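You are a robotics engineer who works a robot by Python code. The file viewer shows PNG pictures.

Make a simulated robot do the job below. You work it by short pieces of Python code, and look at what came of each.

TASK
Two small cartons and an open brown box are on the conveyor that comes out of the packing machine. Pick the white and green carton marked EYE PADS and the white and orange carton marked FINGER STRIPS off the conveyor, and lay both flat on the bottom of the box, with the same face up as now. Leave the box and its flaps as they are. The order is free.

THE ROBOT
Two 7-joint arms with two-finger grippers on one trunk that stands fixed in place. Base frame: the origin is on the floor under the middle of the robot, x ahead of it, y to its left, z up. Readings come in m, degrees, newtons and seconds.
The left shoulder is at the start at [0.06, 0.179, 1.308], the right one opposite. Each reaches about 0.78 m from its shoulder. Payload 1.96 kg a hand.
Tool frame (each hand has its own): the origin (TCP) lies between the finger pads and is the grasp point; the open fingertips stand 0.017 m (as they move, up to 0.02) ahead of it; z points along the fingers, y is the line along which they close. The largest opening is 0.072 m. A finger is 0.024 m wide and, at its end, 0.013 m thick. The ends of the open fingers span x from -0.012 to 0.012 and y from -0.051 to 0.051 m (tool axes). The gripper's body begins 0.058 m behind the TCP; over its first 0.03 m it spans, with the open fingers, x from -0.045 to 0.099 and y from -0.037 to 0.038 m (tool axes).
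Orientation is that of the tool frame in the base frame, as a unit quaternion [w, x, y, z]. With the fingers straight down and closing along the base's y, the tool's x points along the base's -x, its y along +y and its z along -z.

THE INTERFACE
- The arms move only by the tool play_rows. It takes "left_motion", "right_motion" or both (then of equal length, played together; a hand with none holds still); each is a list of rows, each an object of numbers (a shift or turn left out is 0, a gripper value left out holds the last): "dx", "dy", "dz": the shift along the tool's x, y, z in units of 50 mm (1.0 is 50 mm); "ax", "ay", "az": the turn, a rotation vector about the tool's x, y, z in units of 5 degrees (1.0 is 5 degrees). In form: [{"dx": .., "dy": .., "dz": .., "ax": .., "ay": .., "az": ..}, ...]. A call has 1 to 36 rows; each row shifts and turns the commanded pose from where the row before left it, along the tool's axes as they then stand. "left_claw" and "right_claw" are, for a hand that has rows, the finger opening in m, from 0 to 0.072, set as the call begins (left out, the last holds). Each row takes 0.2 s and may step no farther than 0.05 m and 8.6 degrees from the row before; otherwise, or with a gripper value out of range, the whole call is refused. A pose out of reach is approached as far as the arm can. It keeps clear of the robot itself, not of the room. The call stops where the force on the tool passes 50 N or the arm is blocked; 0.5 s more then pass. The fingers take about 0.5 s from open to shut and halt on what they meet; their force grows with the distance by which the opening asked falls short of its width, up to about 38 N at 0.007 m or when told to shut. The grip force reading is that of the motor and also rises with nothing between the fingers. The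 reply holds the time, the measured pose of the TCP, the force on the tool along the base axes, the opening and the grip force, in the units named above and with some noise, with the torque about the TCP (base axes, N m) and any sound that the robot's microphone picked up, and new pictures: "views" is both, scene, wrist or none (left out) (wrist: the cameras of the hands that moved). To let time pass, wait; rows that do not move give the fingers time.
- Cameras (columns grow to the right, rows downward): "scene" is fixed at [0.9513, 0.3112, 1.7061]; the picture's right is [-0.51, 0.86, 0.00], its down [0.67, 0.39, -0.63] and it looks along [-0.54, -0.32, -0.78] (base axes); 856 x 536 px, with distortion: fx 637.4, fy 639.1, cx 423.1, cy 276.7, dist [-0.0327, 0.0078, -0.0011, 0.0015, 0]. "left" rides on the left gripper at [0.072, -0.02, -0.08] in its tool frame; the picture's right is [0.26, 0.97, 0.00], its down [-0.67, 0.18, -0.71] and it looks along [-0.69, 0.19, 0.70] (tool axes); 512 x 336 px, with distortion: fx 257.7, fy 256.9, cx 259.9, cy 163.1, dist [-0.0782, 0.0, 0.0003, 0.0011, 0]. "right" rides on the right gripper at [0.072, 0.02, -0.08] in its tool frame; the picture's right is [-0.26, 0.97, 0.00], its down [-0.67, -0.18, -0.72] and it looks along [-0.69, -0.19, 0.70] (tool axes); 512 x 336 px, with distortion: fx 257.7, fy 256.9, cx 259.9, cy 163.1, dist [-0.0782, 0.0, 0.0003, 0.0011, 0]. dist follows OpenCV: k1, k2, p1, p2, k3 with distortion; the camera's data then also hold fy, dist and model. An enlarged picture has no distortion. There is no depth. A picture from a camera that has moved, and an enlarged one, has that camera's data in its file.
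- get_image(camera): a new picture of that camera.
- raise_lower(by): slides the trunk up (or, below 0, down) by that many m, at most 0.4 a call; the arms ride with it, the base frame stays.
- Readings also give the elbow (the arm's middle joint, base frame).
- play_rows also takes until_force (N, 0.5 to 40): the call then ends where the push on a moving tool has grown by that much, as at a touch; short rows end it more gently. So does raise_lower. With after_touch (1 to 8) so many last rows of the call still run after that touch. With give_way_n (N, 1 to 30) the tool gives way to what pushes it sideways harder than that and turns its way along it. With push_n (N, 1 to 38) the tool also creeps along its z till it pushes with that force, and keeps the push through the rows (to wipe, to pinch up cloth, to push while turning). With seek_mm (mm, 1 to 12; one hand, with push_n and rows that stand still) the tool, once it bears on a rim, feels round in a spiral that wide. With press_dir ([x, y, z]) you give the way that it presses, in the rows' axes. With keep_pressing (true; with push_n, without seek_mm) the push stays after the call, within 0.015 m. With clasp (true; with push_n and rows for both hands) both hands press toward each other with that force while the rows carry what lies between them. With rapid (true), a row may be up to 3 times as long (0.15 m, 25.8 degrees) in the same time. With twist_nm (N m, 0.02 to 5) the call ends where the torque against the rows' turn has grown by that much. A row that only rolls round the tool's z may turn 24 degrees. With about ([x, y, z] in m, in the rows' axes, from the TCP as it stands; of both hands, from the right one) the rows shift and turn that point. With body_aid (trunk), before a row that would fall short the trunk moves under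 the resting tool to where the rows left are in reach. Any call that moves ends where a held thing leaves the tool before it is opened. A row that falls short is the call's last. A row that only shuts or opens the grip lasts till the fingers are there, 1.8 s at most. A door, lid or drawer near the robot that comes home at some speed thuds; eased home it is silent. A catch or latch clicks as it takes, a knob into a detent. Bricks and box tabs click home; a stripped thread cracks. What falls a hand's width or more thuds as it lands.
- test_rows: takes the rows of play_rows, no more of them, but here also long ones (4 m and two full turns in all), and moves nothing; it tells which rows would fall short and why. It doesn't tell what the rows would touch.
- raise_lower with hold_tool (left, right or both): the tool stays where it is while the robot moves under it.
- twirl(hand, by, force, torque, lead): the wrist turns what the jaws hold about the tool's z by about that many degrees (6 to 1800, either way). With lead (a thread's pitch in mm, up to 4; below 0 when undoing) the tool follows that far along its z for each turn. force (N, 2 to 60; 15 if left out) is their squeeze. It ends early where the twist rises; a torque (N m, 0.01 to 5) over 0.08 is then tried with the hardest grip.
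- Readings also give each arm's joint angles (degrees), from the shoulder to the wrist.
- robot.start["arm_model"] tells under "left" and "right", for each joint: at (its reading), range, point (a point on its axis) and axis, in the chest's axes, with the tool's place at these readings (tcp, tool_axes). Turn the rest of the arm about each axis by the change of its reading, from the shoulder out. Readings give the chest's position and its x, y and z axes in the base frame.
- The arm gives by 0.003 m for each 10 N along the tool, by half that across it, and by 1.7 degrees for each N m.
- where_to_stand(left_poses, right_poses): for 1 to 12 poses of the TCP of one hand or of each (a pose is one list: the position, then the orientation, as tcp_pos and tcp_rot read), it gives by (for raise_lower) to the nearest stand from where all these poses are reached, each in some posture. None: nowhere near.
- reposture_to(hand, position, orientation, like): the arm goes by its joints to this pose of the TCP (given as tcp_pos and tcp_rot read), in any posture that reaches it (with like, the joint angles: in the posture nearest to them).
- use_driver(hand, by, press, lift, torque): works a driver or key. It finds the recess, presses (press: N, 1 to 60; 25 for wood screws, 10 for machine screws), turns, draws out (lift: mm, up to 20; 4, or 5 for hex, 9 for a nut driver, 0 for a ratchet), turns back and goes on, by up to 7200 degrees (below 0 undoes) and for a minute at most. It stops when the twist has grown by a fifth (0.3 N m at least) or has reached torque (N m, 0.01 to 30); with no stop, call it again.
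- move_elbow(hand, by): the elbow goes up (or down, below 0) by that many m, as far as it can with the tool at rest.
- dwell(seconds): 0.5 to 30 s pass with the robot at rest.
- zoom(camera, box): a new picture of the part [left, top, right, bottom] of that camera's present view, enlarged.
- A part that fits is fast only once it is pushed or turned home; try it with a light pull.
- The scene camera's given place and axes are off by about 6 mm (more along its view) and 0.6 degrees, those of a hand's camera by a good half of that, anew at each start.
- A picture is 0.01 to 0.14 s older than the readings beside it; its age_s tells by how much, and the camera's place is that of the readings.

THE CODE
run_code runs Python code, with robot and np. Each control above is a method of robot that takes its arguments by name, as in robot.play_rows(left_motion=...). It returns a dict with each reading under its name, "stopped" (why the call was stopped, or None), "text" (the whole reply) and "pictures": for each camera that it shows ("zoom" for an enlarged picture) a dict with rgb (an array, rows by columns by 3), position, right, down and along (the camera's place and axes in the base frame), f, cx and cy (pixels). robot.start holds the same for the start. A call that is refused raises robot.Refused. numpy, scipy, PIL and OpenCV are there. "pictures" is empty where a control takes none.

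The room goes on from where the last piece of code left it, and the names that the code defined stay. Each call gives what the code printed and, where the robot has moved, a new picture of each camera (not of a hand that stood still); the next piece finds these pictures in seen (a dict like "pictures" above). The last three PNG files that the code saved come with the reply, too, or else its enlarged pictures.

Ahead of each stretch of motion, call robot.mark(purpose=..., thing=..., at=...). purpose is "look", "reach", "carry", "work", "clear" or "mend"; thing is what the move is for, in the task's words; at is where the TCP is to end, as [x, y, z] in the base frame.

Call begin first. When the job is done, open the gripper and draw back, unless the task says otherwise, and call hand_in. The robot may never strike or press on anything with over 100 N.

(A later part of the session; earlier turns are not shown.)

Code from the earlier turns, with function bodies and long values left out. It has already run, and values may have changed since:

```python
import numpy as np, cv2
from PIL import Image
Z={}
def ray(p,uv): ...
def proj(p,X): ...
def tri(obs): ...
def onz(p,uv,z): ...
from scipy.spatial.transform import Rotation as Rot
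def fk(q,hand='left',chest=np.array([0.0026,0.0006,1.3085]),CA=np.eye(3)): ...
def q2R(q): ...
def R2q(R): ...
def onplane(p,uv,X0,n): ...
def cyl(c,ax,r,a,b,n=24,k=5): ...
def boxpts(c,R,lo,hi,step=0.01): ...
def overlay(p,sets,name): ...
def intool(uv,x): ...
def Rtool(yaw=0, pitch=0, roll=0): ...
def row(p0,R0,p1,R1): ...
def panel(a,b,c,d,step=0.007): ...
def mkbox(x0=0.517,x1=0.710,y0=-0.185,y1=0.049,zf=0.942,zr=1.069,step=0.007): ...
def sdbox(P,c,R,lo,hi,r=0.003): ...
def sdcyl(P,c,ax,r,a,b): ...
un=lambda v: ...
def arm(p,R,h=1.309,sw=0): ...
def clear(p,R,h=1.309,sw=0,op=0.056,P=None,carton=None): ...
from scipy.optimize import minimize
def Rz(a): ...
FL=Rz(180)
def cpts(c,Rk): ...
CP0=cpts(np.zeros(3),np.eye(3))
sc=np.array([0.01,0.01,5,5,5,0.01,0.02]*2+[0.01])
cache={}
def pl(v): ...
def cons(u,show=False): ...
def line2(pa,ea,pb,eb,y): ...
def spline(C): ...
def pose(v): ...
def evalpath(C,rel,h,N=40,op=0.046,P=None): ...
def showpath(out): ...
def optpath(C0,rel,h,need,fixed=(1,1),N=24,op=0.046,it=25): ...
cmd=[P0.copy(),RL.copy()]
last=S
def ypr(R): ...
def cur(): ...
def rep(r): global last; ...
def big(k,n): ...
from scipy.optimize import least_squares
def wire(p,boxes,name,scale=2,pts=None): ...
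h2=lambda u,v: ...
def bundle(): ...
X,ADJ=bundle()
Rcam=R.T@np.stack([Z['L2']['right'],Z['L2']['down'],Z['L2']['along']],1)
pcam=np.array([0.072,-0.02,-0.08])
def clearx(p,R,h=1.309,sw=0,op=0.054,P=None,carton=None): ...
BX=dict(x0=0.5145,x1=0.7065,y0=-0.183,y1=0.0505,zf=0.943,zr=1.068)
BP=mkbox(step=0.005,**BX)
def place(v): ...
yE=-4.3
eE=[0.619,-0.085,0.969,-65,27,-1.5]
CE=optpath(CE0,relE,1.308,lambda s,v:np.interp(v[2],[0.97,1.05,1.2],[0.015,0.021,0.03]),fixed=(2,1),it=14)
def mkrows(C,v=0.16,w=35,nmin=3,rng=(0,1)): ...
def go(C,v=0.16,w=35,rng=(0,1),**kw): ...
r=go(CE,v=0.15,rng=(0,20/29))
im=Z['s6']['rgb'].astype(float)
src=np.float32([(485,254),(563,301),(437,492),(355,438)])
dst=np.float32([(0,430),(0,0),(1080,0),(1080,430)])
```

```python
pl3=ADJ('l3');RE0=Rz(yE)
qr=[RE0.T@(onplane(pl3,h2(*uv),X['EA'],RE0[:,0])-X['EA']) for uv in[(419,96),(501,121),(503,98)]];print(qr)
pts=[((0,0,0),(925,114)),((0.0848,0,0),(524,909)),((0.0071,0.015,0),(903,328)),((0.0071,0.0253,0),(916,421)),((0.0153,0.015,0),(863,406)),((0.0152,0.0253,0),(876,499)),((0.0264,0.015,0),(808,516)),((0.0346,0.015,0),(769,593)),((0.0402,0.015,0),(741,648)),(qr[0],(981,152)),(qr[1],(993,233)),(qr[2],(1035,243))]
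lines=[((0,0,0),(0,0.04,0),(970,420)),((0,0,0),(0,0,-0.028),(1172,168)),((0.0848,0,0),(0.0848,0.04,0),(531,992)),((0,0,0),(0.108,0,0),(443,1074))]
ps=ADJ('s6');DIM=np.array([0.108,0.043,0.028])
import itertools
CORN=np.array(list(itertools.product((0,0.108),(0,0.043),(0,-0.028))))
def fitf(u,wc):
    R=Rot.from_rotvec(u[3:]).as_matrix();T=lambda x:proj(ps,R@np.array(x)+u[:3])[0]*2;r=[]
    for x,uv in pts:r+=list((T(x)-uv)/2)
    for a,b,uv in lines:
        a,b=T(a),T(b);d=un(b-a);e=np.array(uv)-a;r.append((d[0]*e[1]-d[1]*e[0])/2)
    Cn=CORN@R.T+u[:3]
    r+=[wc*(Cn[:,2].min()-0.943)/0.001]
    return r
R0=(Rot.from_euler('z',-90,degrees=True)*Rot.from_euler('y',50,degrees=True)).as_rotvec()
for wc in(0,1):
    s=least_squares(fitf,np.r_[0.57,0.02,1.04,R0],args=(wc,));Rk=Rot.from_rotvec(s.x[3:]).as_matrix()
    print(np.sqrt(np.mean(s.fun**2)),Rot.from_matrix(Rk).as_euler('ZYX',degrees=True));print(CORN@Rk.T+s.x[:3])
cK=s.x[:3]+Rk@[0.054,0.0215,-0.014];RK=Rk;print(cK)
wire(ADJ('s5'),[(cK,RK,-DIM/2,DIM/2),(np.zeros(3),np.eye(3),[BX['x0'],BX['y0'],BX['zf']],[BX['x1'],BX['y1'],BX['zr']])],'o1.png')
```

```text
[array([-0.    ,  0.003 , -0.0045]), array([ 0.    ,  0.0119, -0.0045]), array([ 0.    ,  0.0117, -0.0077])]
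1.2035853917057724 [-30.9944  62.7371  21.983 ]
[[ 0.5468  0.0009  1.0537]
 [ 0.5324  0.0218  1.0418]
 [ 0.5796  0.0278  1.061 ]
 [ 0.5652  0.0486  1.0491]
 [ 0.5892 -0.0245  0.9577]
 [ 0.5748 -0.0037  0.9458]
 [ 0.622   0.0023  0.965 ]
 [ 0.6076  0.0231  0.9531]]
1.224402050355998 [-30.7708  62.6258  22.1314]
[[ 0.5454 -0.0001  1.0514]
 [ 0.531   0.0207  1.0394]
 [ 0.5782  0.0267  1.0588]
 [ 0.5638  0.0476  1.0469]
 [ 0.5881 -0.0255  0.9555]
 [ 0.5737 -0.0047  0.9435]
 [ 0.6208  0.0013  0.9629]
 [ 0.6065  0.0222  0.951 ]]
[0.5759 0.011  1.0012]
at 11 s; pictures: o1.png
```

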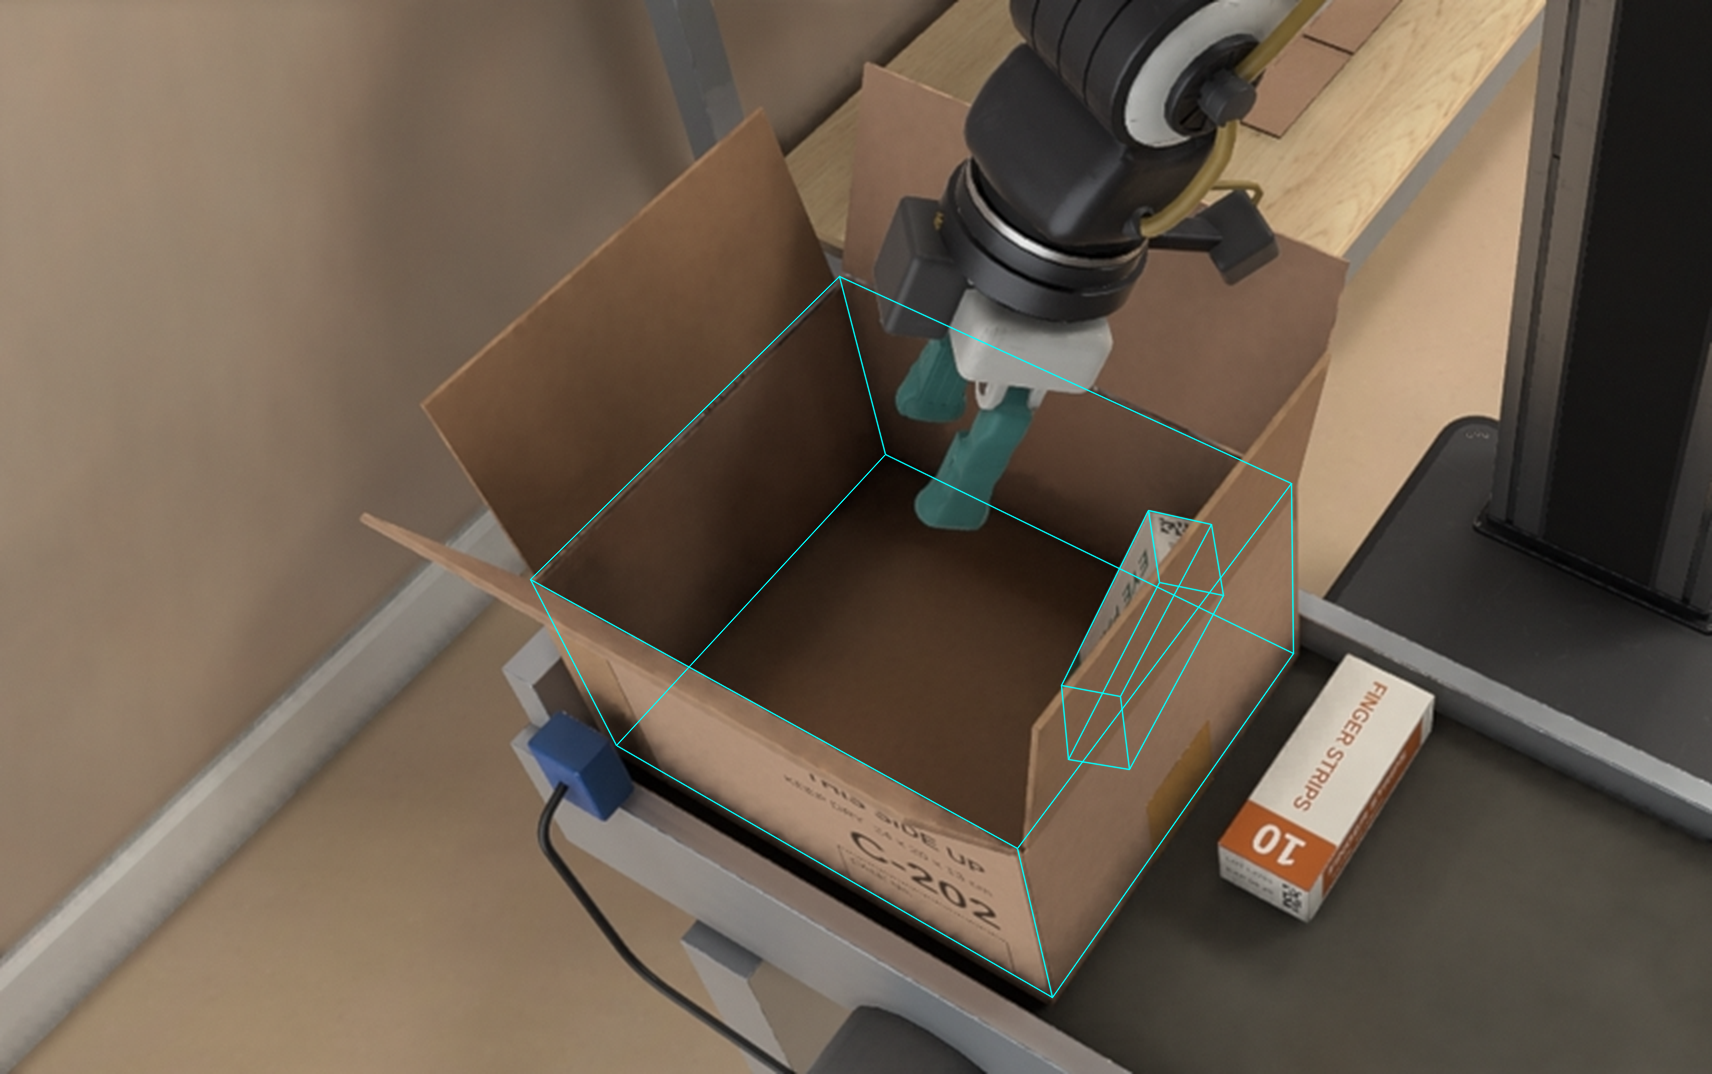

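```python
def relpose(v,cK,RK):
    a,b,pit,e1,e2=v[:5]
    R=RK@Rtool(0,pit,0)@FL@Rot.from_rotvec(np.radians([e1,0,e2])).as_matrix();return cK+RK@[a,0,b],R
for a in(-0.035,-0.025,-0.015,-0.005):
  for hb in((1.308,1.308),(1.25,1.44)):
    s7=np.array([0.01,0.01,5,5,5,0.02,0.01])
    def con(u):
        v=u*s7;p,R=relpose(v,cK,RK);c,A=clearx(p,R,v[5],op=0.056)
        return np.array([(x-v[6])*100 for x in c.values()]+[(52-A['j6'])/5,(0.578-A['d'])*100,(162-abs(A['j7']))/5])
    b=[(a,a),(-0.005,0.008),(45,90),(-5,5),(-5,5),hb,(-0.05,0.05)]
    r=minimize(lambda u:-u[6],np.array([a,0.004,62,0,0,hb[1],0])/s7,method='SLSQP',bounds=[(x/s,y/s) for (x,y),s in zip(b,s7)],constraints=dict(type='ineq',fun=con),options=dict(eps=0.05))
    v=r.x*s7;p,R=relpose(v,cK,RK);c,A=clearx(p,R,v[5],op=0.056,P=BP)
    print(v,p,ypr(R).round(),{k:round(x*1000) for k,x in c.items()},round(A['j6']),round(A['j7']),round(A['d'],3))
z=robot.zoom(camera='scene',box=[340,286,396,346]);print(z['text'],np.abs(z['pictures']['zoom']['rgb'].astype(float)-Z['s6']['rgb']).mean())
```

```text
[-0.035   0.008  66.6975 -0.1432  5.      1.308   0.0026] [0.5662 0.0133 1.0357] [124.  -1.  10.] {'tube': 86, 'brk': 56, 'wrist': 46, 'w2': 22, 'flange': 18, 'body': 7, 'motor': 0, 'fing': 2, 'cam': 59} 41 153 0.516
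[-0.035   0.008  66.729  -0.111   5.      1.44    0.0026] [0.5662 0.0133 1.0357] [124.  -1.  10.] {'tube': 91, 'brk': 57, 'wrist': 46, 'w2': 22, 'flange': 18, 'body': 7, 'motor': 0, 'fing': 2, 'cam': 59} 36 155 0.554
[-0.025   0.008  62.6707  0.6     5.      1.308   0.0055] [0.5702 0.0109 1.0268] [124.   3.  10.] {'tube': 75, 'brk': 55, 'wrist': 48, 'w2': 31, 'flange': 25, 'body': 9, 'motor': 5, 'fing': 3, 'cam': 64} 47 155 0.532
[-0.025   0.008  62.6707  0.6     5.      1.44    0.0055] [0.5702 0.0109 1.0268] [124.   3.  10.] {'tube': 78, 'brk': 56, 'wrist': 48, 'w2': 31, 'flange': 25, 'body': 9, 'motor': 5, 'fing': 3, 'cam': 64} 45 156 0.571
[-0.015   0.008  62.6388 -0.7838  5.      1.308   0.0061] [0.5741 0.0086 1.0179] [124.   3.   9.] {'tube': 68, 'brk': 54, 'wrist': 46, 'w2': 30, 'flange': 24, 'body': 10, 'motor': 4, 'fing': 6, 'cam': 63} 49 154 0.54
[-0.015   0.008  62.6317 -0.782   5.      1.4281  0.0061] [0.5741 0.0086 1.0179] [124.   3.   9.] {'tube': 69, 'brk': 55, 'wrist': 46, 'w2': 30, 'flange': 24, 'body': 10, 'motor': 4, 'fing': 6, 'cam': 63} 48 154 0.576
[-0.005   0.008  63.2958  3.4648  5.      1.308   0.0084] [0.5781 0.0062 1.009 ] [124.   2.  13.] {'tube': 57, 'brk': 40, 'wrist': 36, 'w2': 25, 'flange': 20, 'body': 8, 'motor': 7, 'fing': 8, 'cam': 62} 45 159 0.538
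[-0.005   0.008  63.2957  3.4649  5.      1.4198  0.0084] [0.5781 0.0062 1.009 ] [124.   2.  13.] {'tube': 58, 'brk': 40, 'wrist': 36, 'w2': 25, 'flange': 20, 'body': 8, 'motor': 7, 'fing': 8, 'cam': 62} 44 159 0.573
8.94 times; it has an f, cx and cy of its own 0.8005925964600846
at 11 s; pictures: 044_zoom.png
```

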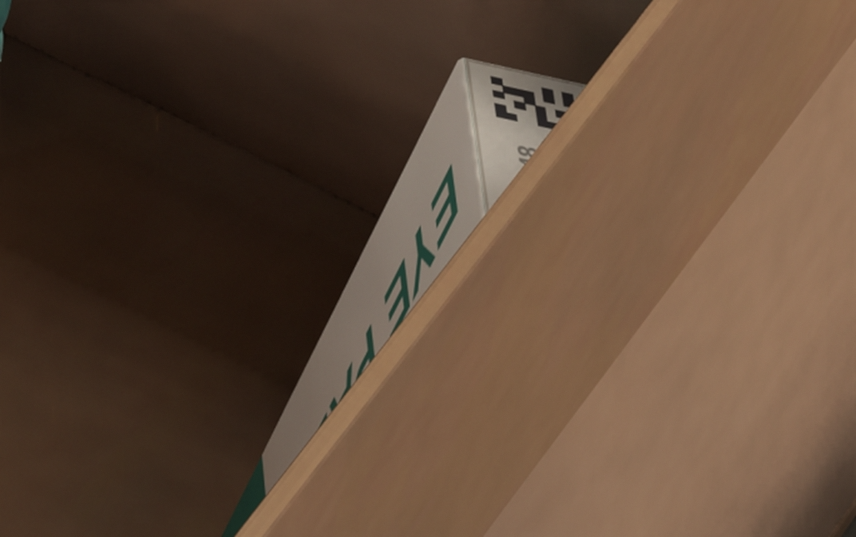

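```python
for a in(-0.02,-0.01):
 for bb in(0.002,0.006):
  for e2 in(5,12,20,28):
    op=0.043*np.cos(np.radians(e2))+0.02*np.sin(np.radians(e2))+0.012
    def con(u):
        v=u*s7;p,R=relpose(v,cK,RK);c,A=clearx(p,R,v[5],op=op,P=BP)
        return np.array([(x-v[6])*100 for x in c.values()]+[(52-A['j6'])/5,(0.578-A['d'])*100,(162-abs(A['j7']))/5])
    b=[(a,a),(bb,bb),(45,90),(-5,5),(e2,e2),(1.308,1.308),(-0.05,0.05)]
    r=minimize(lambda u:-u[6],np.array([a,bb,62,0,e2,1.308,0])/s7,method='SLSQP',bounds=[(x/s,y/s) for (x,y),s in zip(b,s7)],constraints=dict(type='ineq',fun=con),options=dict(eps=0.05,maxiter=15))
    v=r.x*s7;p,R=relpose(v,cK,RK);c,A=clearx(p,R,v[5],op=op,P=BP)
    print(v[:5],round(op,3),p,ypr(R).round(),{k:round(x*1000) for k,x in c.items() if x<0.02},round(A['j6']),round(A['j7']),round(A['d'],3))
```

```text
[-0.02    0.002  64.3339  2.4297  5.    ] 0.057 [0.5691 0.0142 1.0198] [124.   1.  12.] {'flange': 17, 'body': 2, 'motor': 0, 'fing': 0} 42 158 0.524
[-0.02    0.002  60.7561  3.3625 12.    ] 0.058 [0.5691 0.0142 1.0198] [117.   6.  12.] {'flange': 19, 'body': 3, 'motor': 3, 'fing': 3} 47 152 0.532
[-0.02    0.002  58.4541  1.6371 20.    ] 0.059 [0.5691 0.0142 1.0198] [109.   9.   9.] {'body': 8, 'motor': 4, 'fing': 4} 52 142 0.541
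[-0.02    0.002  58.7681  0.9667 28.    ] 0.059 [0.5691 0.0142 1.0198] [101.  10.   7.] {'body': 10, 'motor': 3, 'fing': 3} 52 134 0.541
[-0.02    0.006  62.7524  0.7431  5.    ] 0.057 [0.5711 0.0113 1.0215] [124.   3.  11.] {'body': 7, 'motor': 3, 'fing': 3} 47 156 0.533
[-0.02    0.006  59.9623  1.1114 12.    ] 0.058 [0.5711 0.0113 1.0215] [117.   7.  10.] {'body': 9, 'motor': 6, 'fing': 6} 51 150 0.541
[-0.02    0.006  59.3881  0.8956 20.    ] 0.059 [0.5711 0.0113 1.0215] [109.   8.   9.] {'body': 10, 'motor': 5, 'fing': 5} 52 141 0.542
[-0.02    0.006  59.4977  0.6355 28.    ] 0.059 [0.5711 0.0113 1.0215] [101.   9.   7.] {'body': 12, 'motor': 5, 'fing': 5} 52 133 0.542
[-0.01    0.002  62.2716  1.8447  5.    ] 0.057 [0.573  0.0119 1.0109] [124.   3.  12.] {'flange': 20, 'body': 6, 'motor': 2, 'fing': 2} 46 157 0.537
[-0.01    0.002  58.6637  2.2247 12.    ] 0.058 [0.573  0.0119 1.0109] [117.   8.  11.] {'body': 8, 'motor': 5, 'fing': 5} 52 151 0.546
[-0.01    0.002  57.5864  4.0102 20.    ] 0.059 [0.573  0.0119 1.0109] [109.  11.  11.] {'body': 8, 'motor': 6, 'fing': 6} 52 145 0.546
[-0.01    0.002  57.6827  3.4226 28.    ] 0.059 [0.573  0.0119 1.0109] [101.  11.   9.] {'body': 9, 'motor': 6, 'fing': 6} 52 136 0.546
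[-0.01    0.006  61.0832 -0.4728  5.    ] 0.057 [0.5751 0.0089 1.0126] [124.   4.   9.] {'body': 11, 'motor': 5, 'fing': 5} 51 154 0.546
[-0.01    0.006  60.0472  3.8598 12.    ] 0.058 [0.5751 0.0089 1.0126] [117.   7.  13.] {'body': 8, 'motor': 8, 'fing': 8} 49 153 0.542
[-0.01    0.006  58.4617  3.3264 20.    ] 0.059 [0.5751 0.0089 1.0126] [109.  10.  11.] {'body': 10, 'motor': 8, 'fing': 8} 52 144 0.547
[-0.01    0.006  58.4979  2.9243 28.    ] 0.059 [0.5751 0.0089 1.0126] [101.  11.   9.] {'body': 11, 'motor': 8, 'fing': 8} 52 135 0.547
at 11 s; pictures: none, as the robot has not moved
```

```python
pre2=[0.579,-0.006,1.085,117,3,11]
c0=cur()
def leanpose(p,yaw,zdir):
    z=Rz(-yaw)@un(np.array(zdir));return list(p)+[yaw,np.degrees(np.arcsin(z[0])),np.degrees(np.arctan2(-z[1],-z[2]))]
z0=cmd[1][:,2];z1=pose(pre2)[1][:,2]
CM=[]
for s,dz in zip(np.linspace(0,1,7),[0,0,0.05,0.12,0.3,0.65,1]):
    pp=np.array(c0[:3])*(1-s)+np.array(pre2[:3])*s;pp[2]=c0[2]+(pre2[2]-c0[2])*dz;pp[1]=c0[1]+(pre2[1]-c0[1])*s*s
    CM.append(leanpose(pp,c0[3]+(pre2[3]-c0[3])*[0,0.1,0.3,0.58,0.82,0.96,1][len(CM)],z0*(1-s)+z1*s))
PK=np.vstack([BP,cpts(cK,RK)])
showpath(evalpath(CM,None,1.308,20,op=0.06,P=PK))
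rows,_,_=mkrows(CM,0.15,36);print(len(rows),max(np.linalg.norm([x['ax'],x['ay'],x['az']])*5 for x in rows),robot.test_rows(left_motion=rows)['text'])
```

```text
[ 0.617 -0.032  1.165] [-45.  26.   0.] [('cam', 42), ('fing', 57)] j6 39 j7 -40 d 0.521
[ 0.613 -0.031  1.165] [-34.  23.   3.] [('fing', 53), ('cam', 56)] j6 41 j7 -25 d 0.522
[ 0.61  -0.031  1.164] [-24.  21.   5.] [('fing', 51), ('cam', 57)] j6 42 j7 -11 d 0.524
[ 0.608 -0.03   1.163] [-14.  18.   7.] [('fing', 50), ('cam', 58)] j6 44 j7 2 d 0.525
[ 0.606 -0.029  1.162] [-4. 16.  9.] [('fing', 49), ('cam', 60)] j6 45 j7 14 d 0.526
[ 0.604 -0.029  1.161] [ 6. 14. 10.] [('fing', 48), ('cam', 62)] j6 46 j7 25 d 0.527
[ 0.603 -0.028  1.16 ] [16. 12. 11.] [('fing', 46), ('cam', 66)] j6 47 j7 36 d 0.528
[ 0.601 -0.027  1.158] [25. 10. 12.] [('fing', 46), ('body', 66)] j6 48 j7 46 d 0.529
[ 0.6   -0.026  1.157] [34.  8. 13.] [('fing', 46), ('body', 65)] j6 48 j7 56 d 0.529
[ 0.599 -0.025  1.155] [44.  6. 13.] [('fing', 48), ('body', 64)] j6 49 j7 65 d 0.529
[ 0.597 -0.025  1.153] [52.  5. 13.] [('fing', 50), ('body', 64)] j6 49 j7 75 d 0.529
[ 0.596 -0.024  1.15 ] [61.  3. 13.] [('fing', 53), ('motor', 60)] j6 49 j7 84 d 0.529
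[ 0.595 -0.023  1.147] [69.  2. 13.] [('fing', 56), ('motor', 57)] j6 50 j7 93 d 0.529
[ 0.593 -0.021  1.143] [77.  1. 12.] [('motor', 53), ('fing', 53)] j6 50 j7 102 d 0.529
[ 0.591 -0.02   1.138] [85.  1. 12.] [('fing', 50), ('motor', 50)] j6 50 j7 110 d 0.53
[ 0.59  -0.018  1.132] [93.  0. 12.] [('fing', 46), ('motor', 48)] j6 51 j7 119 d 0.53
[ 0.588 -0.016  1.124] [100.   0.  11.] [('fing', 40), ('motor', 44)] j6 51 j7 127 d 0.53
[ 0.585 -0.014  1.114] [107.   0.  11.] [('fing', 34), ('motor', 39)] j6 51 j7 134 d 0.531
[ 0.583 -0.01   1.101] [112.   1.  11.] [('fing', 25), ('motor', 35)] j6 52 j7 142 d 0.532
[ 0.579 -0.006  1.085] [117.   3.  11.] [('fing', 11), ('motor', 31)] j6 53 j7 148 d 0.535
27 6.949636330340025 every row is in reach
at 11 s; pictures: scene
```

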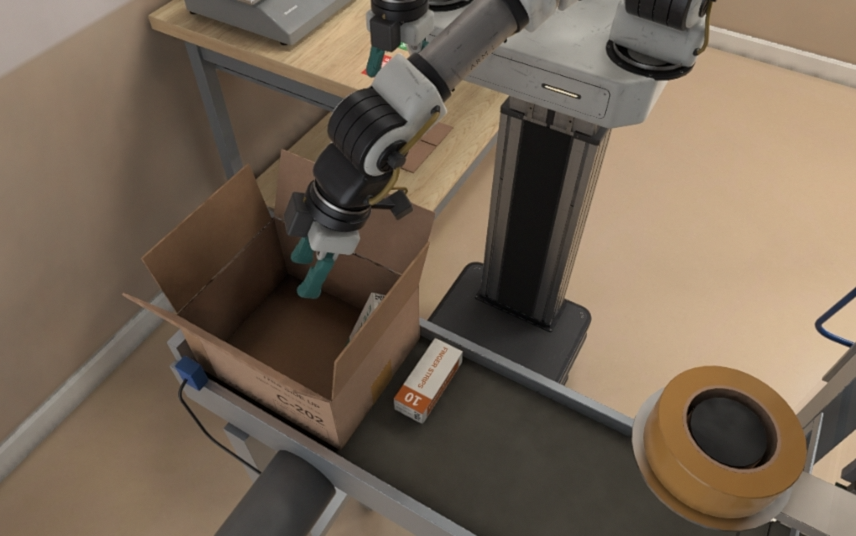

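```python
robot.mark(purpose='mend',thing='white and green carton marked EYE PADS',at=pre2[:3])
r=go(CM,v=0.15,w=38,left_claw=0.06)
Z['L4']=robot.get_image(camera='left')['pictures']['left']
Z['l5']=robot.zoom(camera='left',box=[110,0,410,220])['pictures']['zoom']
big('l5','o1.png');wire(ADJ('l5'),[(cK,RK,-DIM/2,DIM/2),(np.zeros(3),np.eye(3),[BX['x0']+0.0015,-0.03,BX['zf']],[0.64,BX['y1']-0.0015,BX['zr']])],'o2.png')
```

```text
26 rows; aim [  0.579  -0.006   1.085 117.      3.     11.   ]
stopped None t 16.5 pos [0.58, -0.0044, 1.0843] ypr [116.9   3.   11. ] F [0.3, 0.0, 0.8] T [-0.02, 0.02, 0.0] w 0.06 0.1
 q [-37.6, 63.2, -26.9, 63.1, 16.8, 53.0, 133.2] elbow [0.2704, 0.0341, 1.4025] chest [0.001, -0.0012, 1.3074] right [0.3309, -0.0825, 1.2345]
  left joints allow a turn about the tool's z of [320.0, -40.0]
at 16 s; pictures: scene, left, o1.png, o2.png
```

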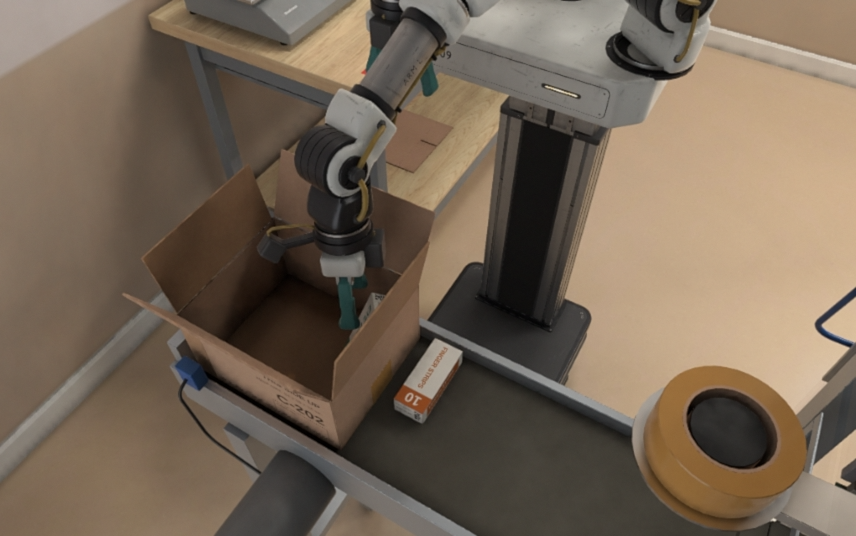

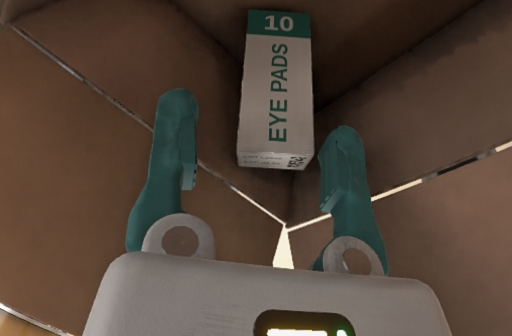

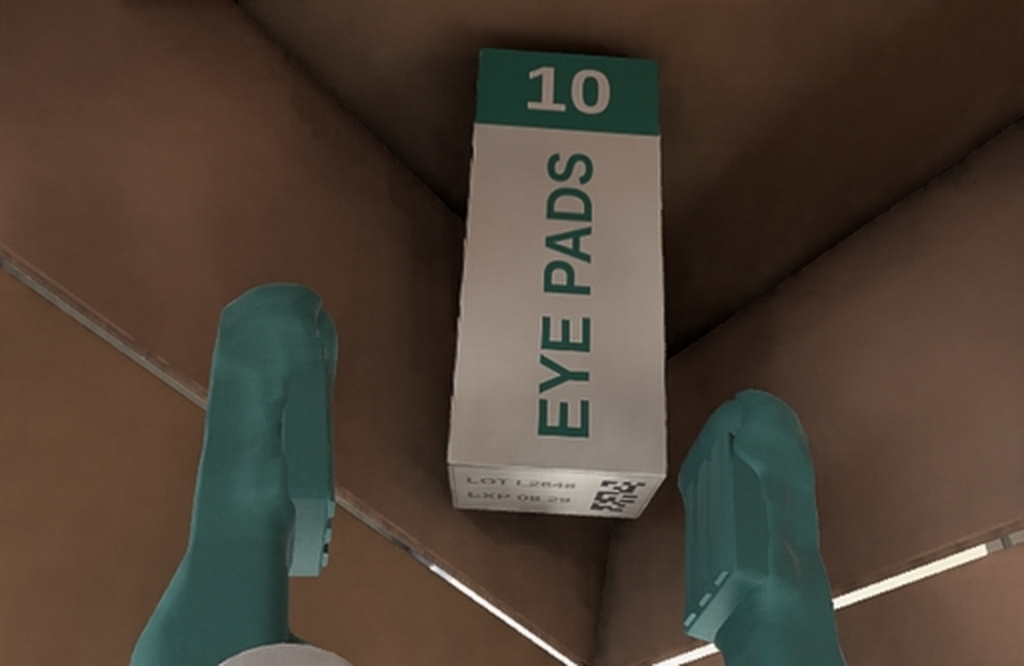

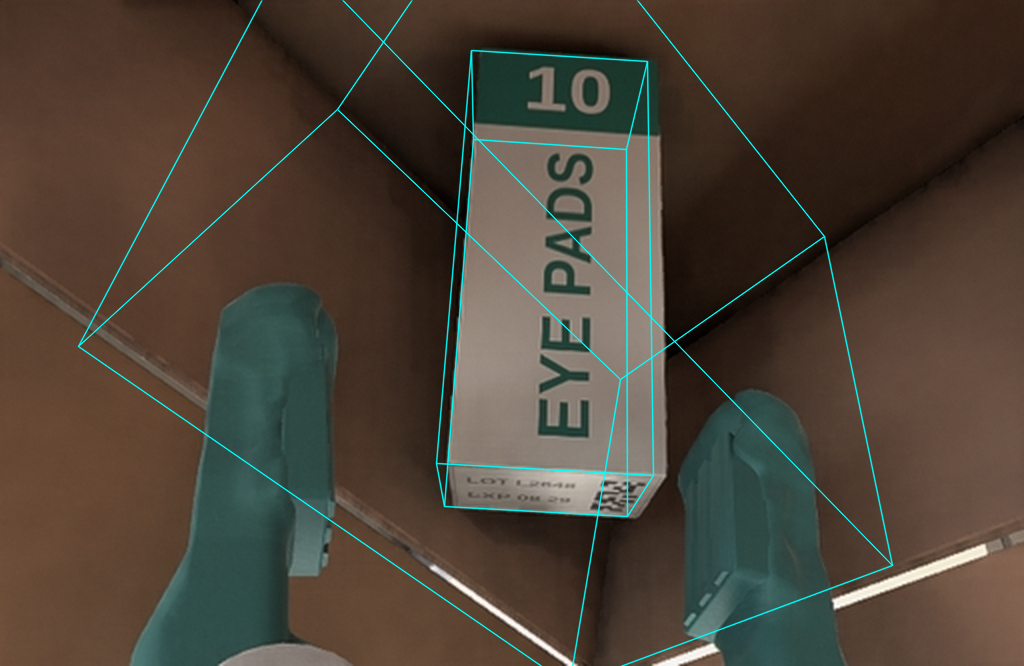

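```python
NAM=dict(A=(-1,-1,1),B=(-1,1,1),C=(1,1,1),D=(1,-1,1),Ab=(-1,-1,-1),Bb=(-1,1,-1),Cb=(1,1,-1),Db=(1,-1,-1),Cg=(0.57,1,1),Dg=(0.57,-1,1))
def fitc(obs,c0,R0,dim=None):
    dim=DIM if dim is None else dim
    def f(u):
        R=Rot.from_rotvec(u[3:]).as_matrix()@R0
        return np.concatenate([proj(p,u[:3]+R@(np.array(NAM[k] if isinstance(k,str) else k)*dim/2))[0]-np.array(uv)/sc_ for p,sc_,d in obs for k,uv in d.items()])
    s=least_squares(f,np.r_[c0,0,0,0]);R=Rot.from_rotvec(s.x[3:]).as_matrix()@R0
    print('rms',np.sqrt(np.mean(s.fun**2)).round(2),s.x[:3],Rot.from_matrix(R).as_euler('ZYX',degrees=True).round(1));return s.x[:3],R
d5=dict(A=(667,474),B=(448,461),C=(481,48),D=(657,60),Ab=(639,519),Bb=(453,508),Cg=(474,123),Dg=(660,136))
fitc([(Z['l5'],2,d5)],cK,RK);fitc([(ADJ('l5'),2,d5)],cK,RK)
cK2,RK2=fitc([(ADJ('l5'),2,d5)],cK,RK)
print((CORN-[0.054,0.0215,-0.014])@RK2.T+cK2)
pa=ADJ('l5')
print('left wall foot',onz(pa,h2(240,3),0.943),onz(pa,h2(462,215),0.943),'near wall foot',onz(pa,h2(700,335),0.943),onz(pa,h2(1020,118),0.943))
print('rim',[onz(pa,h2(*u),1.066) for u in[(0,255),(432,567),(575,662),(655,664),(985,549)]])
KP=boxpts(cK2,RK2,-DIM/2,DIM/2,0.004)
def fingclear(p,R,op,P):
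    # the two splayed fingers, each as a box
    out=[];th=np.arcsin((op/2-0.0178)/0.053)
    for sg in(-1,1):
        Rf=R@np.diag([1,sg,1])@Rot.from_euler('x',-th).as_matrix();c=p+R[:,1]*sg*op/2
        out.append(min(sdbox(P,c,Rf,[-0.012,0,-0.001],[0.012,0.013,0.021],0.004),sdbox(P,c,Rf,[-0.0095,0,-0.022],[0.0095,0.014,0.005],0.001),sdbox(P,c,Rf,[-0.01,0.003,-0.05],[0.01,0.017,-0.02])))
    out.append(min(sdbox(P,p,R,[-0.046,-0.038,-0.09],[0.022,0.038,-0.057]),sdcyl(P,p+R@[0,0.0234,-0.0505],R[:,0],0.01,-0.013,0.013),sdcyl(P,p+R@[0,-0.0234,-0.0505],R[:,0],0.01,-0.013,0.013)))
    return np.round(np.array(out)*1000,1)
for v in([-0.017,0.005,60.5,1.5,10],[-0.012,0.005,60,2.5,12]):
    p,R=relpose(v,cK2,RK2);g2=list(np.r_[p,ypr(R)]);print(np.array(g2))
    mid=np.array(g2);mid[:3]=p-R[:,2]*0.035+RK2[:,2]*0.003
    CG=[cur(),mid,g2]
    for x,c,A in evalpath(CG,None,1.308,8,op=0.06,P=BP):
        print(x.round(3),{k:round(y*1000) for k,y in c.items() if y<0.02},round(A['j6']),'carton',fingclear(*pose(x),0.06,KP),'wall',fingclear(*pose(x),0.06,BP)[:2]-1.5)
```

```text
rms 0.33 [0.5744 0.0073 1.0051] [-30.1  63.6  22.8]
rms 0.33 [0.575  0.0084 1.0024] [-30.1  63.5  23. ]
rms 0.33 [0.575  0.0084 1.0024] [-30.1  63.5  23. ]
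[[ 0.5449 -0.0034  1.0527]
 [ 0.5304  0.0176  1.0412]
 [ 0.5777  0.0233  1.0602]
 [ 0.5633  0.0443  1.0487]
 [ 0.5867 -0.0276  0.9561]
 [ 0.5722 -0.0066  0.9446]
 [ 0.6195 -0.0008  0.9636]
 [ 0.605   0.0202  0.9521]]
left wall foot [0.6744 0.0461 0.943 ] [0.5941 0.0457 0.943 ] near wall foot [0.5126 0.0168 0.943 ] [ 0.5122 -0.0803  0.943 ]
rim [array([0.6566, 0.0435, 1.066 ]), array([0.5629, 0.0449, 1.066 ]), array([0.5205, 0.043 , 1.066 ]), array([0.5106, 0.0273, 1.066 ]), array([ 0.5097, -0.0426,  1.066 ])]
[  0.571    0.0084   1.0196 118.9071   6.6582  10.5267]
[  0.579  -0.006   1.085 117.      3.     11.   ] {} 53 carton [33.2 10.4 68. ] wall [24.7 20.2]
[  0.576  -0.004   1.076 117.506   3.971  10.874] {'fing': 17} 53 carton [26.8  5.4 59.8] wall [21.  17.4]
[  0.574  -0.003   1.067 117.934   4.792  10.768] {'fing': 13} 53 carton [21.3  4.8 51.2] wall [18.7 15.3]
[  0.573  -0.001   1.058 118.284   5.464  10.681] {'fing': 11} 53 carton [16.6  4.4 42.4] wall [16.4 13.7]
[  0.571   0.001   1.049 118.557   5.986  10.614] {'fing': 9} 53 carton [12.4  3.7 33.1] wall [14.1 12.4]
[  0.571   0.004   1.039 118.751   6.36   10.565] {'body': 16, 'motor': 17, 'fing': 7} 53 carton [ 8.7  2.7 23.5] wall [11.8 11.8]
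[  0.571   0.006   1.03  118.868   6.583  10.536] {'body': 12, 'motor': 13, 'fing': 6} 52 carton [ 5.4  3.3 13.6] wall [ 9.3 11.5]
[  0.571   0.008   1.02  118.907   6.658  10.527] {'body': 7, 'motor': 9, 'fing': 6} 51 carton [3.9 2.2 3.4] wall [ 6.9 12. ]
[  0.5729   0.0073   1.0152 116.7544   7.6149  11.1698]
[  0.579  -0.006   1.085 117.      3.     11.   ] {} 53 carton [33.2 10.4 68. ] wall [24.7 20.2]
[  0.577  -0.005   1.075 116.935   4.224  11.045] {'fing': 17} 53 carton [27.1  5.2 58.6] wall [21.6 17.7]
[  0.575  -0.003   1.065 116.88    5.26   11.083] {'fing': 14} 53 carton [21.6  4.5 48.9] wall [20.1 15.9]
[  0.574  -0.002   1.055 116.835   6.108  11.114] {'fing': 11} 53 carton [16.9  4.1 39.2] wall [18.2 14.5]
[  0.573   0.      1.045 116.799   6.767  11.139] {'body': 20, 'fing': 9} 53 carton [12.7  3.2 29.3] wall [16.1 13.5]
[  0.572   0.002   1.035 116.774   7.238  11.156] {'body': 15, 'motor': 18, 'fing': 8} 53 carton [ 9.   2.3 19.2] wall [13.9 13.2]
[  0.572   0.005   1.025 116.759   7.521  11.166] {'body': 11, 'motor': 14, 'fing': 7} 52 carton [5.7 3.6 9.1] wall [11.5 13. ]
[  0.573   0.007   1.015 116.754   7.615  11.17 ] {'body': 8, 'motor': 10, 'fing': 7} 52 carton [ 3.7  1.5 -1.2] wall [ 8.9 13.6]
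at 16 s; pictures: none, as the robot has not moved
```

```python
pm=np.array(last['left_tcp_pos']);Rm=q2R(last['left_tcp_rot'])
def swv(r):
    p=np.array(r['left_tcp_pos']);R=q2R(r['left_tcp_rot'])
    return min(range(-90,91),key=lambda s:np.linalg.norm(arm(p,R,r['chest position'][2],s)['E']-r['left_elbow']))
print('swivel',swv(last))
def place(v,flip,sw):
    x,y,yaw,pit,rol,s,h=v
    R=Rtool(yaw,pit,rol)@(FL if flip else np.eye(3));p=np.array([x,y,0.967])
    Rk=Rz(yaw);c=np.array([x,y,0.957])-Rk[:,0]*s
    cl,A=clearx(p,R,h,sw)
    C=CP0@Rk.T+c
    cl['c1']=C[:,0].min()-BX['x0']-0.0015;cl['c2']=BX['x1']-0.0015-C[:,0].max();cl['c3']=BX['y1']-0.0015-C[:,1].max();cl['c4']=C[:,1].min()-BX['y0']-0.0015
    return cl,A,p,R,c,Rk,C
def pl(v,flip,sw):
    k=tuple(v)+(flip,sw)
    if k not in cache: cache[k]=place(v,flip,sw)
    return cache[k]
def cons(u,fF,show=False):
    v=u*sc;a=pl(v[:7],1,-30);b=pl(v[7:14],fF,-35 if fF else -20);t=v[14]
    g=sdbox(a[6],b[4],b[5],[-0.055,-0.022,-0.03],[0.055,0.022,0.03],0);g2=sdbox(a[6],b[2],b[3],[-0.012,-0.042,-0.056],[0.012,0.042,0.02])
    if show:
        for z in(a,b):print('  ',{k:round(x*1000) for k,x in z[0].items() if x<0.03},round(z[1]['j6']),round(z[1]['j7']),round(z[1]['d'],3),z[4])
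        print('   gap',round(g,3),round(g2,3))
    return np.array([(x-t)*100 for x in list(a[0].values())+list(b[0].values())+[g,g2]]+[(52-a[1]['j6'])/5,(52-b[1]['j6'])/5,(0.578-a[1]['d'])*100,(0.578-b[1]['d'])*100])
for hb in((1.308,1.308),(1.24,1.38)):
  b3=[(0.55,0.69),(-0.15,0.02),(-100,-45),(5,35),(-4,4),(-0.027,-0.027),hb,(0.55,0.69),(-0.15,0.02),(-100,100),(0,6),(-4,4),(0,0.004),hb,(-0.05,0.05)]
  b3=[(a/s,b/s) for (a,b),s in zip(b3,sc)]
  for fF,v0 in((0,[0.62,-0.08,-60,26,0,-0.027,1.308, 0.58,-0.02,70,4,0,0.0,1.308,0]),(1,[0.6,-0.09,-70,24,0,-0.027,1.308, 0.595,-0.01,-15,5,0,0.0,1.308,0])):
    r=minimize(lambda u:-u[14],np.array(v0)/sc,method='SLSQP',bounds=b3,constraints=dict(type='ineq',fun=cons,args=(fF,)),options=dict(maxiter=50,eps=0.1));cache.clear()
    print(fF,r.x*sc);cons(r.x,fF,True)
```

```text
swivel -25
0 [  0.55     0.0199 -45.       5.       4.      -0.027    1.308    0.55
   0.0072 -99.318    6.      -4.       0.       1.308   -0.016 ]
   {'tube': 23, 'brk': -4, 'wrist': -14, 'w2': -14, 'flange': -16, 'body': -15, 'motor': -14, 'fing': -10, 'cam': 22, 'c1': -1, 'c3': -6} 48 125 0.529 [0.5691 0.0009 0.957 ]
   {'tube': 23, 'brk': 7, 'wrist': -2, 'w2': -2, 'flange': -5, 'body': -9, 'motor': 7, 'fing': -10, 'cam': -5, 'c1': 3, 'c3': -16} 42 -104 0.525 [0.55   0.0072 0.957 ]
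   gap -0.016 -0.01
1 [  0.6128  -0.0856 -59.8964  22.9189   0.1537  -0.027    1.308    0.5883
  -0.0076 -11.5872   5.3862  -2.0596   0.       1.308    0.014 ]
   {'tube': 14, 'brk': 27, 'c4': 14} 46 118 0.578 [ 0.6263 -0.1089  0.957 ]
   {'tube': 25, 'brk': 28, 'w2': 27, 'flange': 24, 'body': 17, 'motor': 16, 'fing': 14, 'cam': 25, 'c1': 14, 'c3': 24} 52 175 0.564 [ 0.5883 -0.0076  0.957 ]
   gap 0.014 0.014
0 [  0.6296  -0.0788 -61.0118  22.2076  -4.      -0.027    1.2806   0.5738
  -0.0196  72.6875   0.       2.2468   0.004    1.3113   0.0134]
   {'tube': 13, 'cam': 27, 'c2': 16, 'c4': 20} 46 119 0.578 [ 0.6427 -0.1024  0.957 ]
   {'tube': 29, 'brk': 28, 'w2': 26, 'flange': 20, 'body': 13, 'motor': 20, 'fing': 14, 'c1': 19, 'c3': 13} 52 85 0.565 [ 0.5726 -0.0235  0.957 ]
   gap 0.013 0.013
1 [  0.6046  -0.0896 -49.733   17.7291   4.      -0.027    1.2881   0.5903
  -0.0081 -23.2838   4.8908  -3.6853   0.       1.3112   0.0151]
   {'tube': 15, 'cam': 26, 'c4': 15} 51 135 0.577 [ 0.622  -0.1102  0.957 ]
   {'tube': 25, 'brk': 29, 'w2': 28, 'flange': 25, 'body': 16, 'motor': 18, 'fing': 15, 'cam': 23, 'c1': 15, 'c3': 15} 52 165 0.567 [ 0.5903 -0.0081  0.957 ]
   gap 0.015 0.015
at 16 s; pictures: none, as the robot has not moved
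```

```python
p,R=relpose([-0.0175,0.006,60.5,0.5,9],cK2,RK2);p=p+R[:,1]*0.0012;g2=list(np.r_[p,ypr(R)]);print(np.array(g2))
mid=np.array(g2);mid[:3]=p-R[:,2]*0.035+RK2[:,2]*0.003
CG=[cur(),mid,g2];BPs=BP+[-0.002,-0.0035,0]
for x,c,A in evalpath(CG,None,1.308,6,op=0.06,P=BPs):
    print(x.round(3),{k:round(y*1000) for k,y in c.items() if y<0.02},round(A['j6']),'carton',fingclear(*pose(x),0.06,KP),'wall',fingclear(*pose(x),0.06,BPs)[:2]-1.5)
# the measured pose stands about 1 mm off the commanded one here
d=pm-cmd[0];print(d)
CG=[cur(),mid-np.r_[d,0,0,0],np.array(g2)-np.r_[d,0,0,0]]
robot.mark(purpose='mend',thing='white and green carton marked EYE PADS',at=[float(x) for x in g2[:3]])
r=go(CG,v=0.06,until_force=3)
Z['l6']=robot.zoom(camera='left',box=[110,0,410,300])['pictures']['zoom'];big('l6','o1.png')
Z['s7']=robot.zoom(camera='scene',box=[260,220,440,380])['pictures']['zoom'];Image.fromarray(Z['s7']['rgb']).save('o2.png')
```

```text
[  0.5703   0.0072   1.0203 120.0316   6.3872   9.6508]
[  0.579  -0.006   1.085 117.      3.     11.   ] {} 53 carton [33.2 10.4 68. ] wall [21.2 22.1]
[  0.575  -0.004   1.073 118.091   4.219  10.514] {'fing': 17} 54 carton [24.2  5.7 56.9] wall [16.6 18.5]
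[  0.573  -0.002   1.061 118.94    5.168  10.137] {'fing': 13} 54 carton [17.   5.5 45. ] wall [13.6 15.5]
[  0.571   0.001   1.048 119.547   5.845   9.867] {'motor': 17, 'fing': 11} 54 carton [11.   4.5 32.3] wall [10.6 14. ]
[  0.57    0.004   1.034 119.91    6.252   9.705] {'body': 16, 'motor': 12, 'fing': 7} 53 carton [ 6.1  3.2 18.9] wall [ 7.5 12.9]
[  0.57    0.007   1.02  120.032   6.387   9.651] {'body': 10, 'motor': 6, 'fing': 4} 52 carton [3.1 3.1 4.7] wall [ 4.1 13.1]
[ 0.001   0.0016 -0.0007]
9 rows; aim [  0.5693   0.0056   1.021  120.0316   6.3872   9.6508]
stopped None t 20.4 pos [0.5706, 0.0054, 1.0228] ypr [119.9   6.3   9.8] F [-0.6, -0.3, 0.1] T [-0.01, 0.0, 0.01] w 0.06 0.2
 q [-36.6, 72.3, -26.7, 58.8, 17.5, 52.4, 137.4] elbow [0.2837, 0.03, 1.3597] chest [0.001, -0.0012, 1.3074] right [0.3309, -0.0825, 1.2345]
  left joints allow a turn about the tool's z of [330.0, -30.0]
at 20 s; pictures: scene, left, o1.png, o2.png
```

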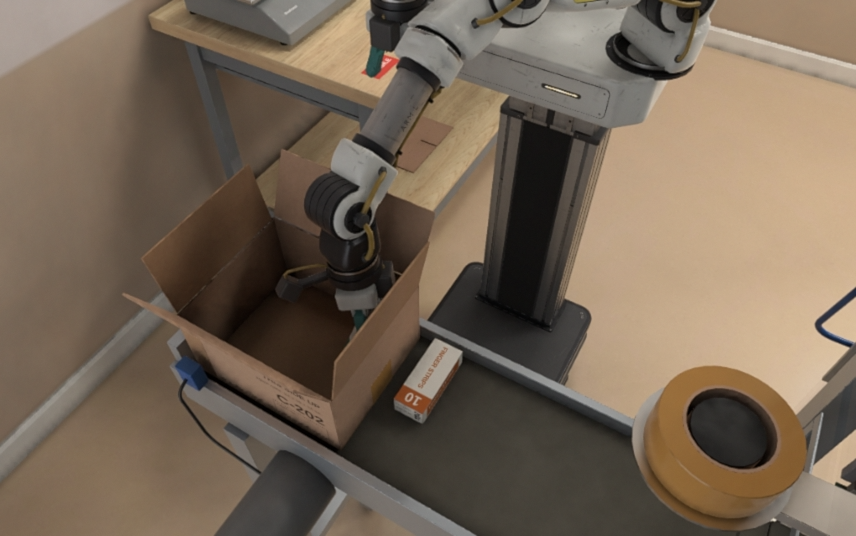

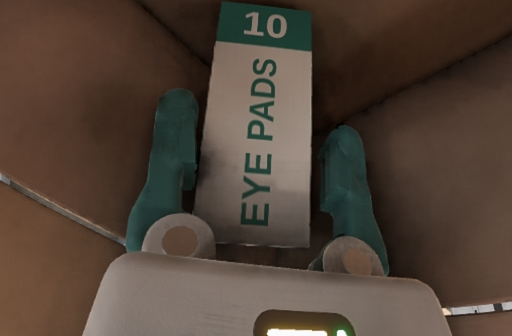

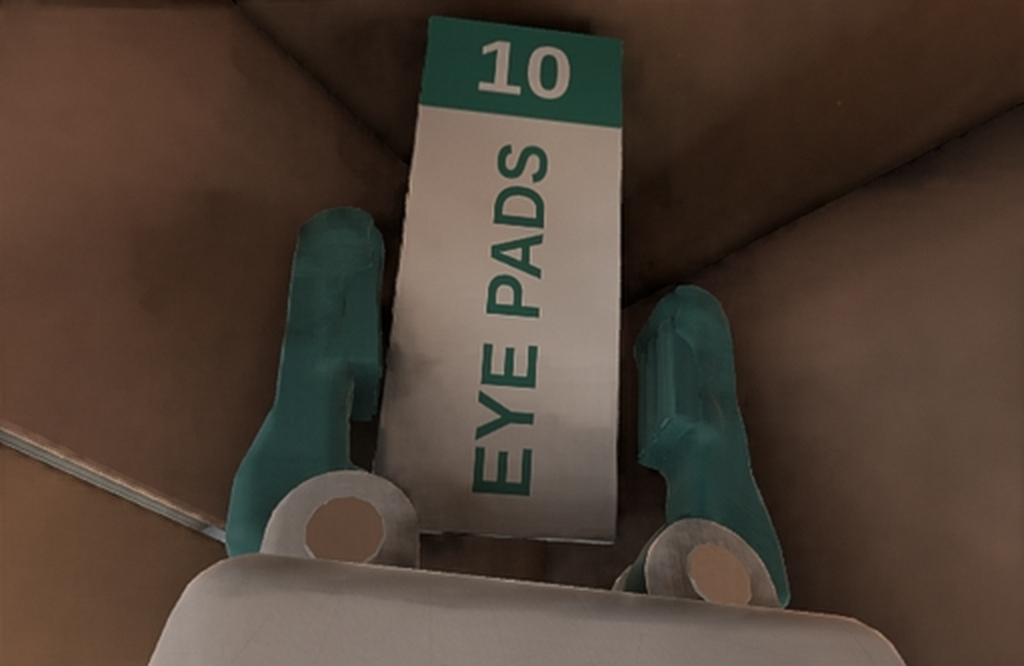

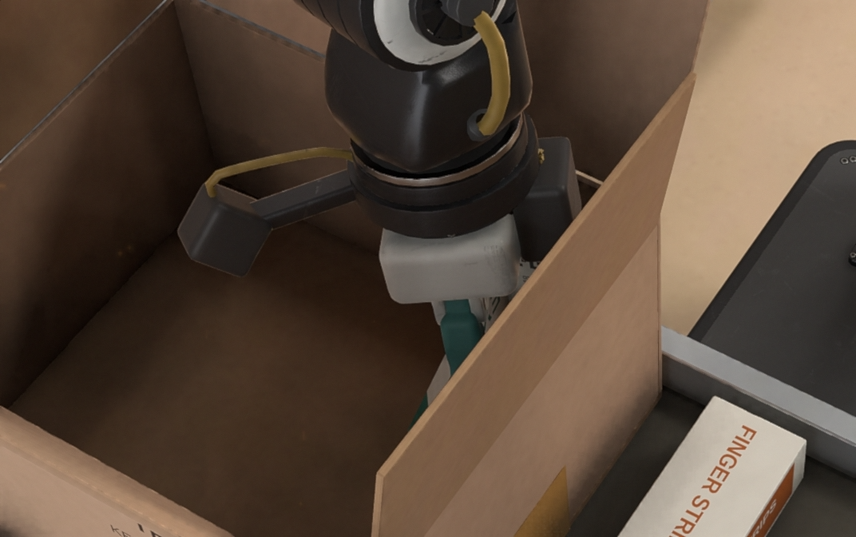

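```python
def intoolfit(key,d,c0,R0,dim=None,sc_=2):
    c,Rk=fitc([(Z[key],sc_,d)],c0,R0,dim)
    pz=Z[key];Rw=np.stack([pz['right'],pz['down'],pz['along']],1);R=Rw@Rcam.T;p=pz['position']-R@pcam
    print('TCP in carton',Rk.T@(p-c),'rel ypr',ypr(Rk.T@R@FL).round(1),'pad top ends',Rk.T@(p+R@[0.009,0,-0.02]-c),Rk.T@(p+R@[-0.009,0,-0.02]-c))
    return c,Rk,(R.T@(c-p),R.T@Rk)
E1=((0.0071-0.054)/0.054,(0.015-0.0215)/0.0215,1);E2=((0.0071-0.054)/0.054,(0.0253-0.0215)/0.0215,1)
c3,R3,rel=intoolfit('l6',{'A':(615,543),'C':(431,15),'D':(623,42),'Cg':(419,105),'Dg':(622,129),E1:(529,498),E2:(472,494)},cK2,RK2)
```

```text
rms 0.47 [0.5749 0.007  1.0042] [-31.1  63.1  22.3]
TCP in carton [-0.0158 -0.0025  0.0056] rel ypr [-3.7 59.8 -7.8] pad top ends [-0.0287 -0.0041  0.0233] [-0.0376 -0.0014  0.0079]
at 20 s; pictures: none, as the robot has not moved
```

```python
r=robot.play_rows(left_motion=[{}],left_claw=0.042);rep(r)
Z['l7']=robot.zoom(camera='left',box=[110,0,410,300])['pictures']['zoom'];big('l7','o1.png')
```

```text
stopped None t 21.2 pos [0.5717, 0.0071, 1.0215] ypr [119.9   6.4   9.7] F [-1.0, 0.1, -0.7] T [0.03, -0.06, 0.0] w 0.0458 8.6
 q [-36.5, 72.5, -26.7, 58.5, 17.5, 52.6, 137.4] elbow [0.2838, 0.0357, 1.3635] chest [0.001, -0.0011, 1.3074] right [0.3309, -0.0824, 1.2344]
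  left_mean force [0.14, 0.1, 0.21]
  right_mean force [-0.13, 0.41, 0.02]
  left joints allow a turn about the tool's z of [330.0, -30.0]
at 21 s; pictures: scene, left, o1.png
```

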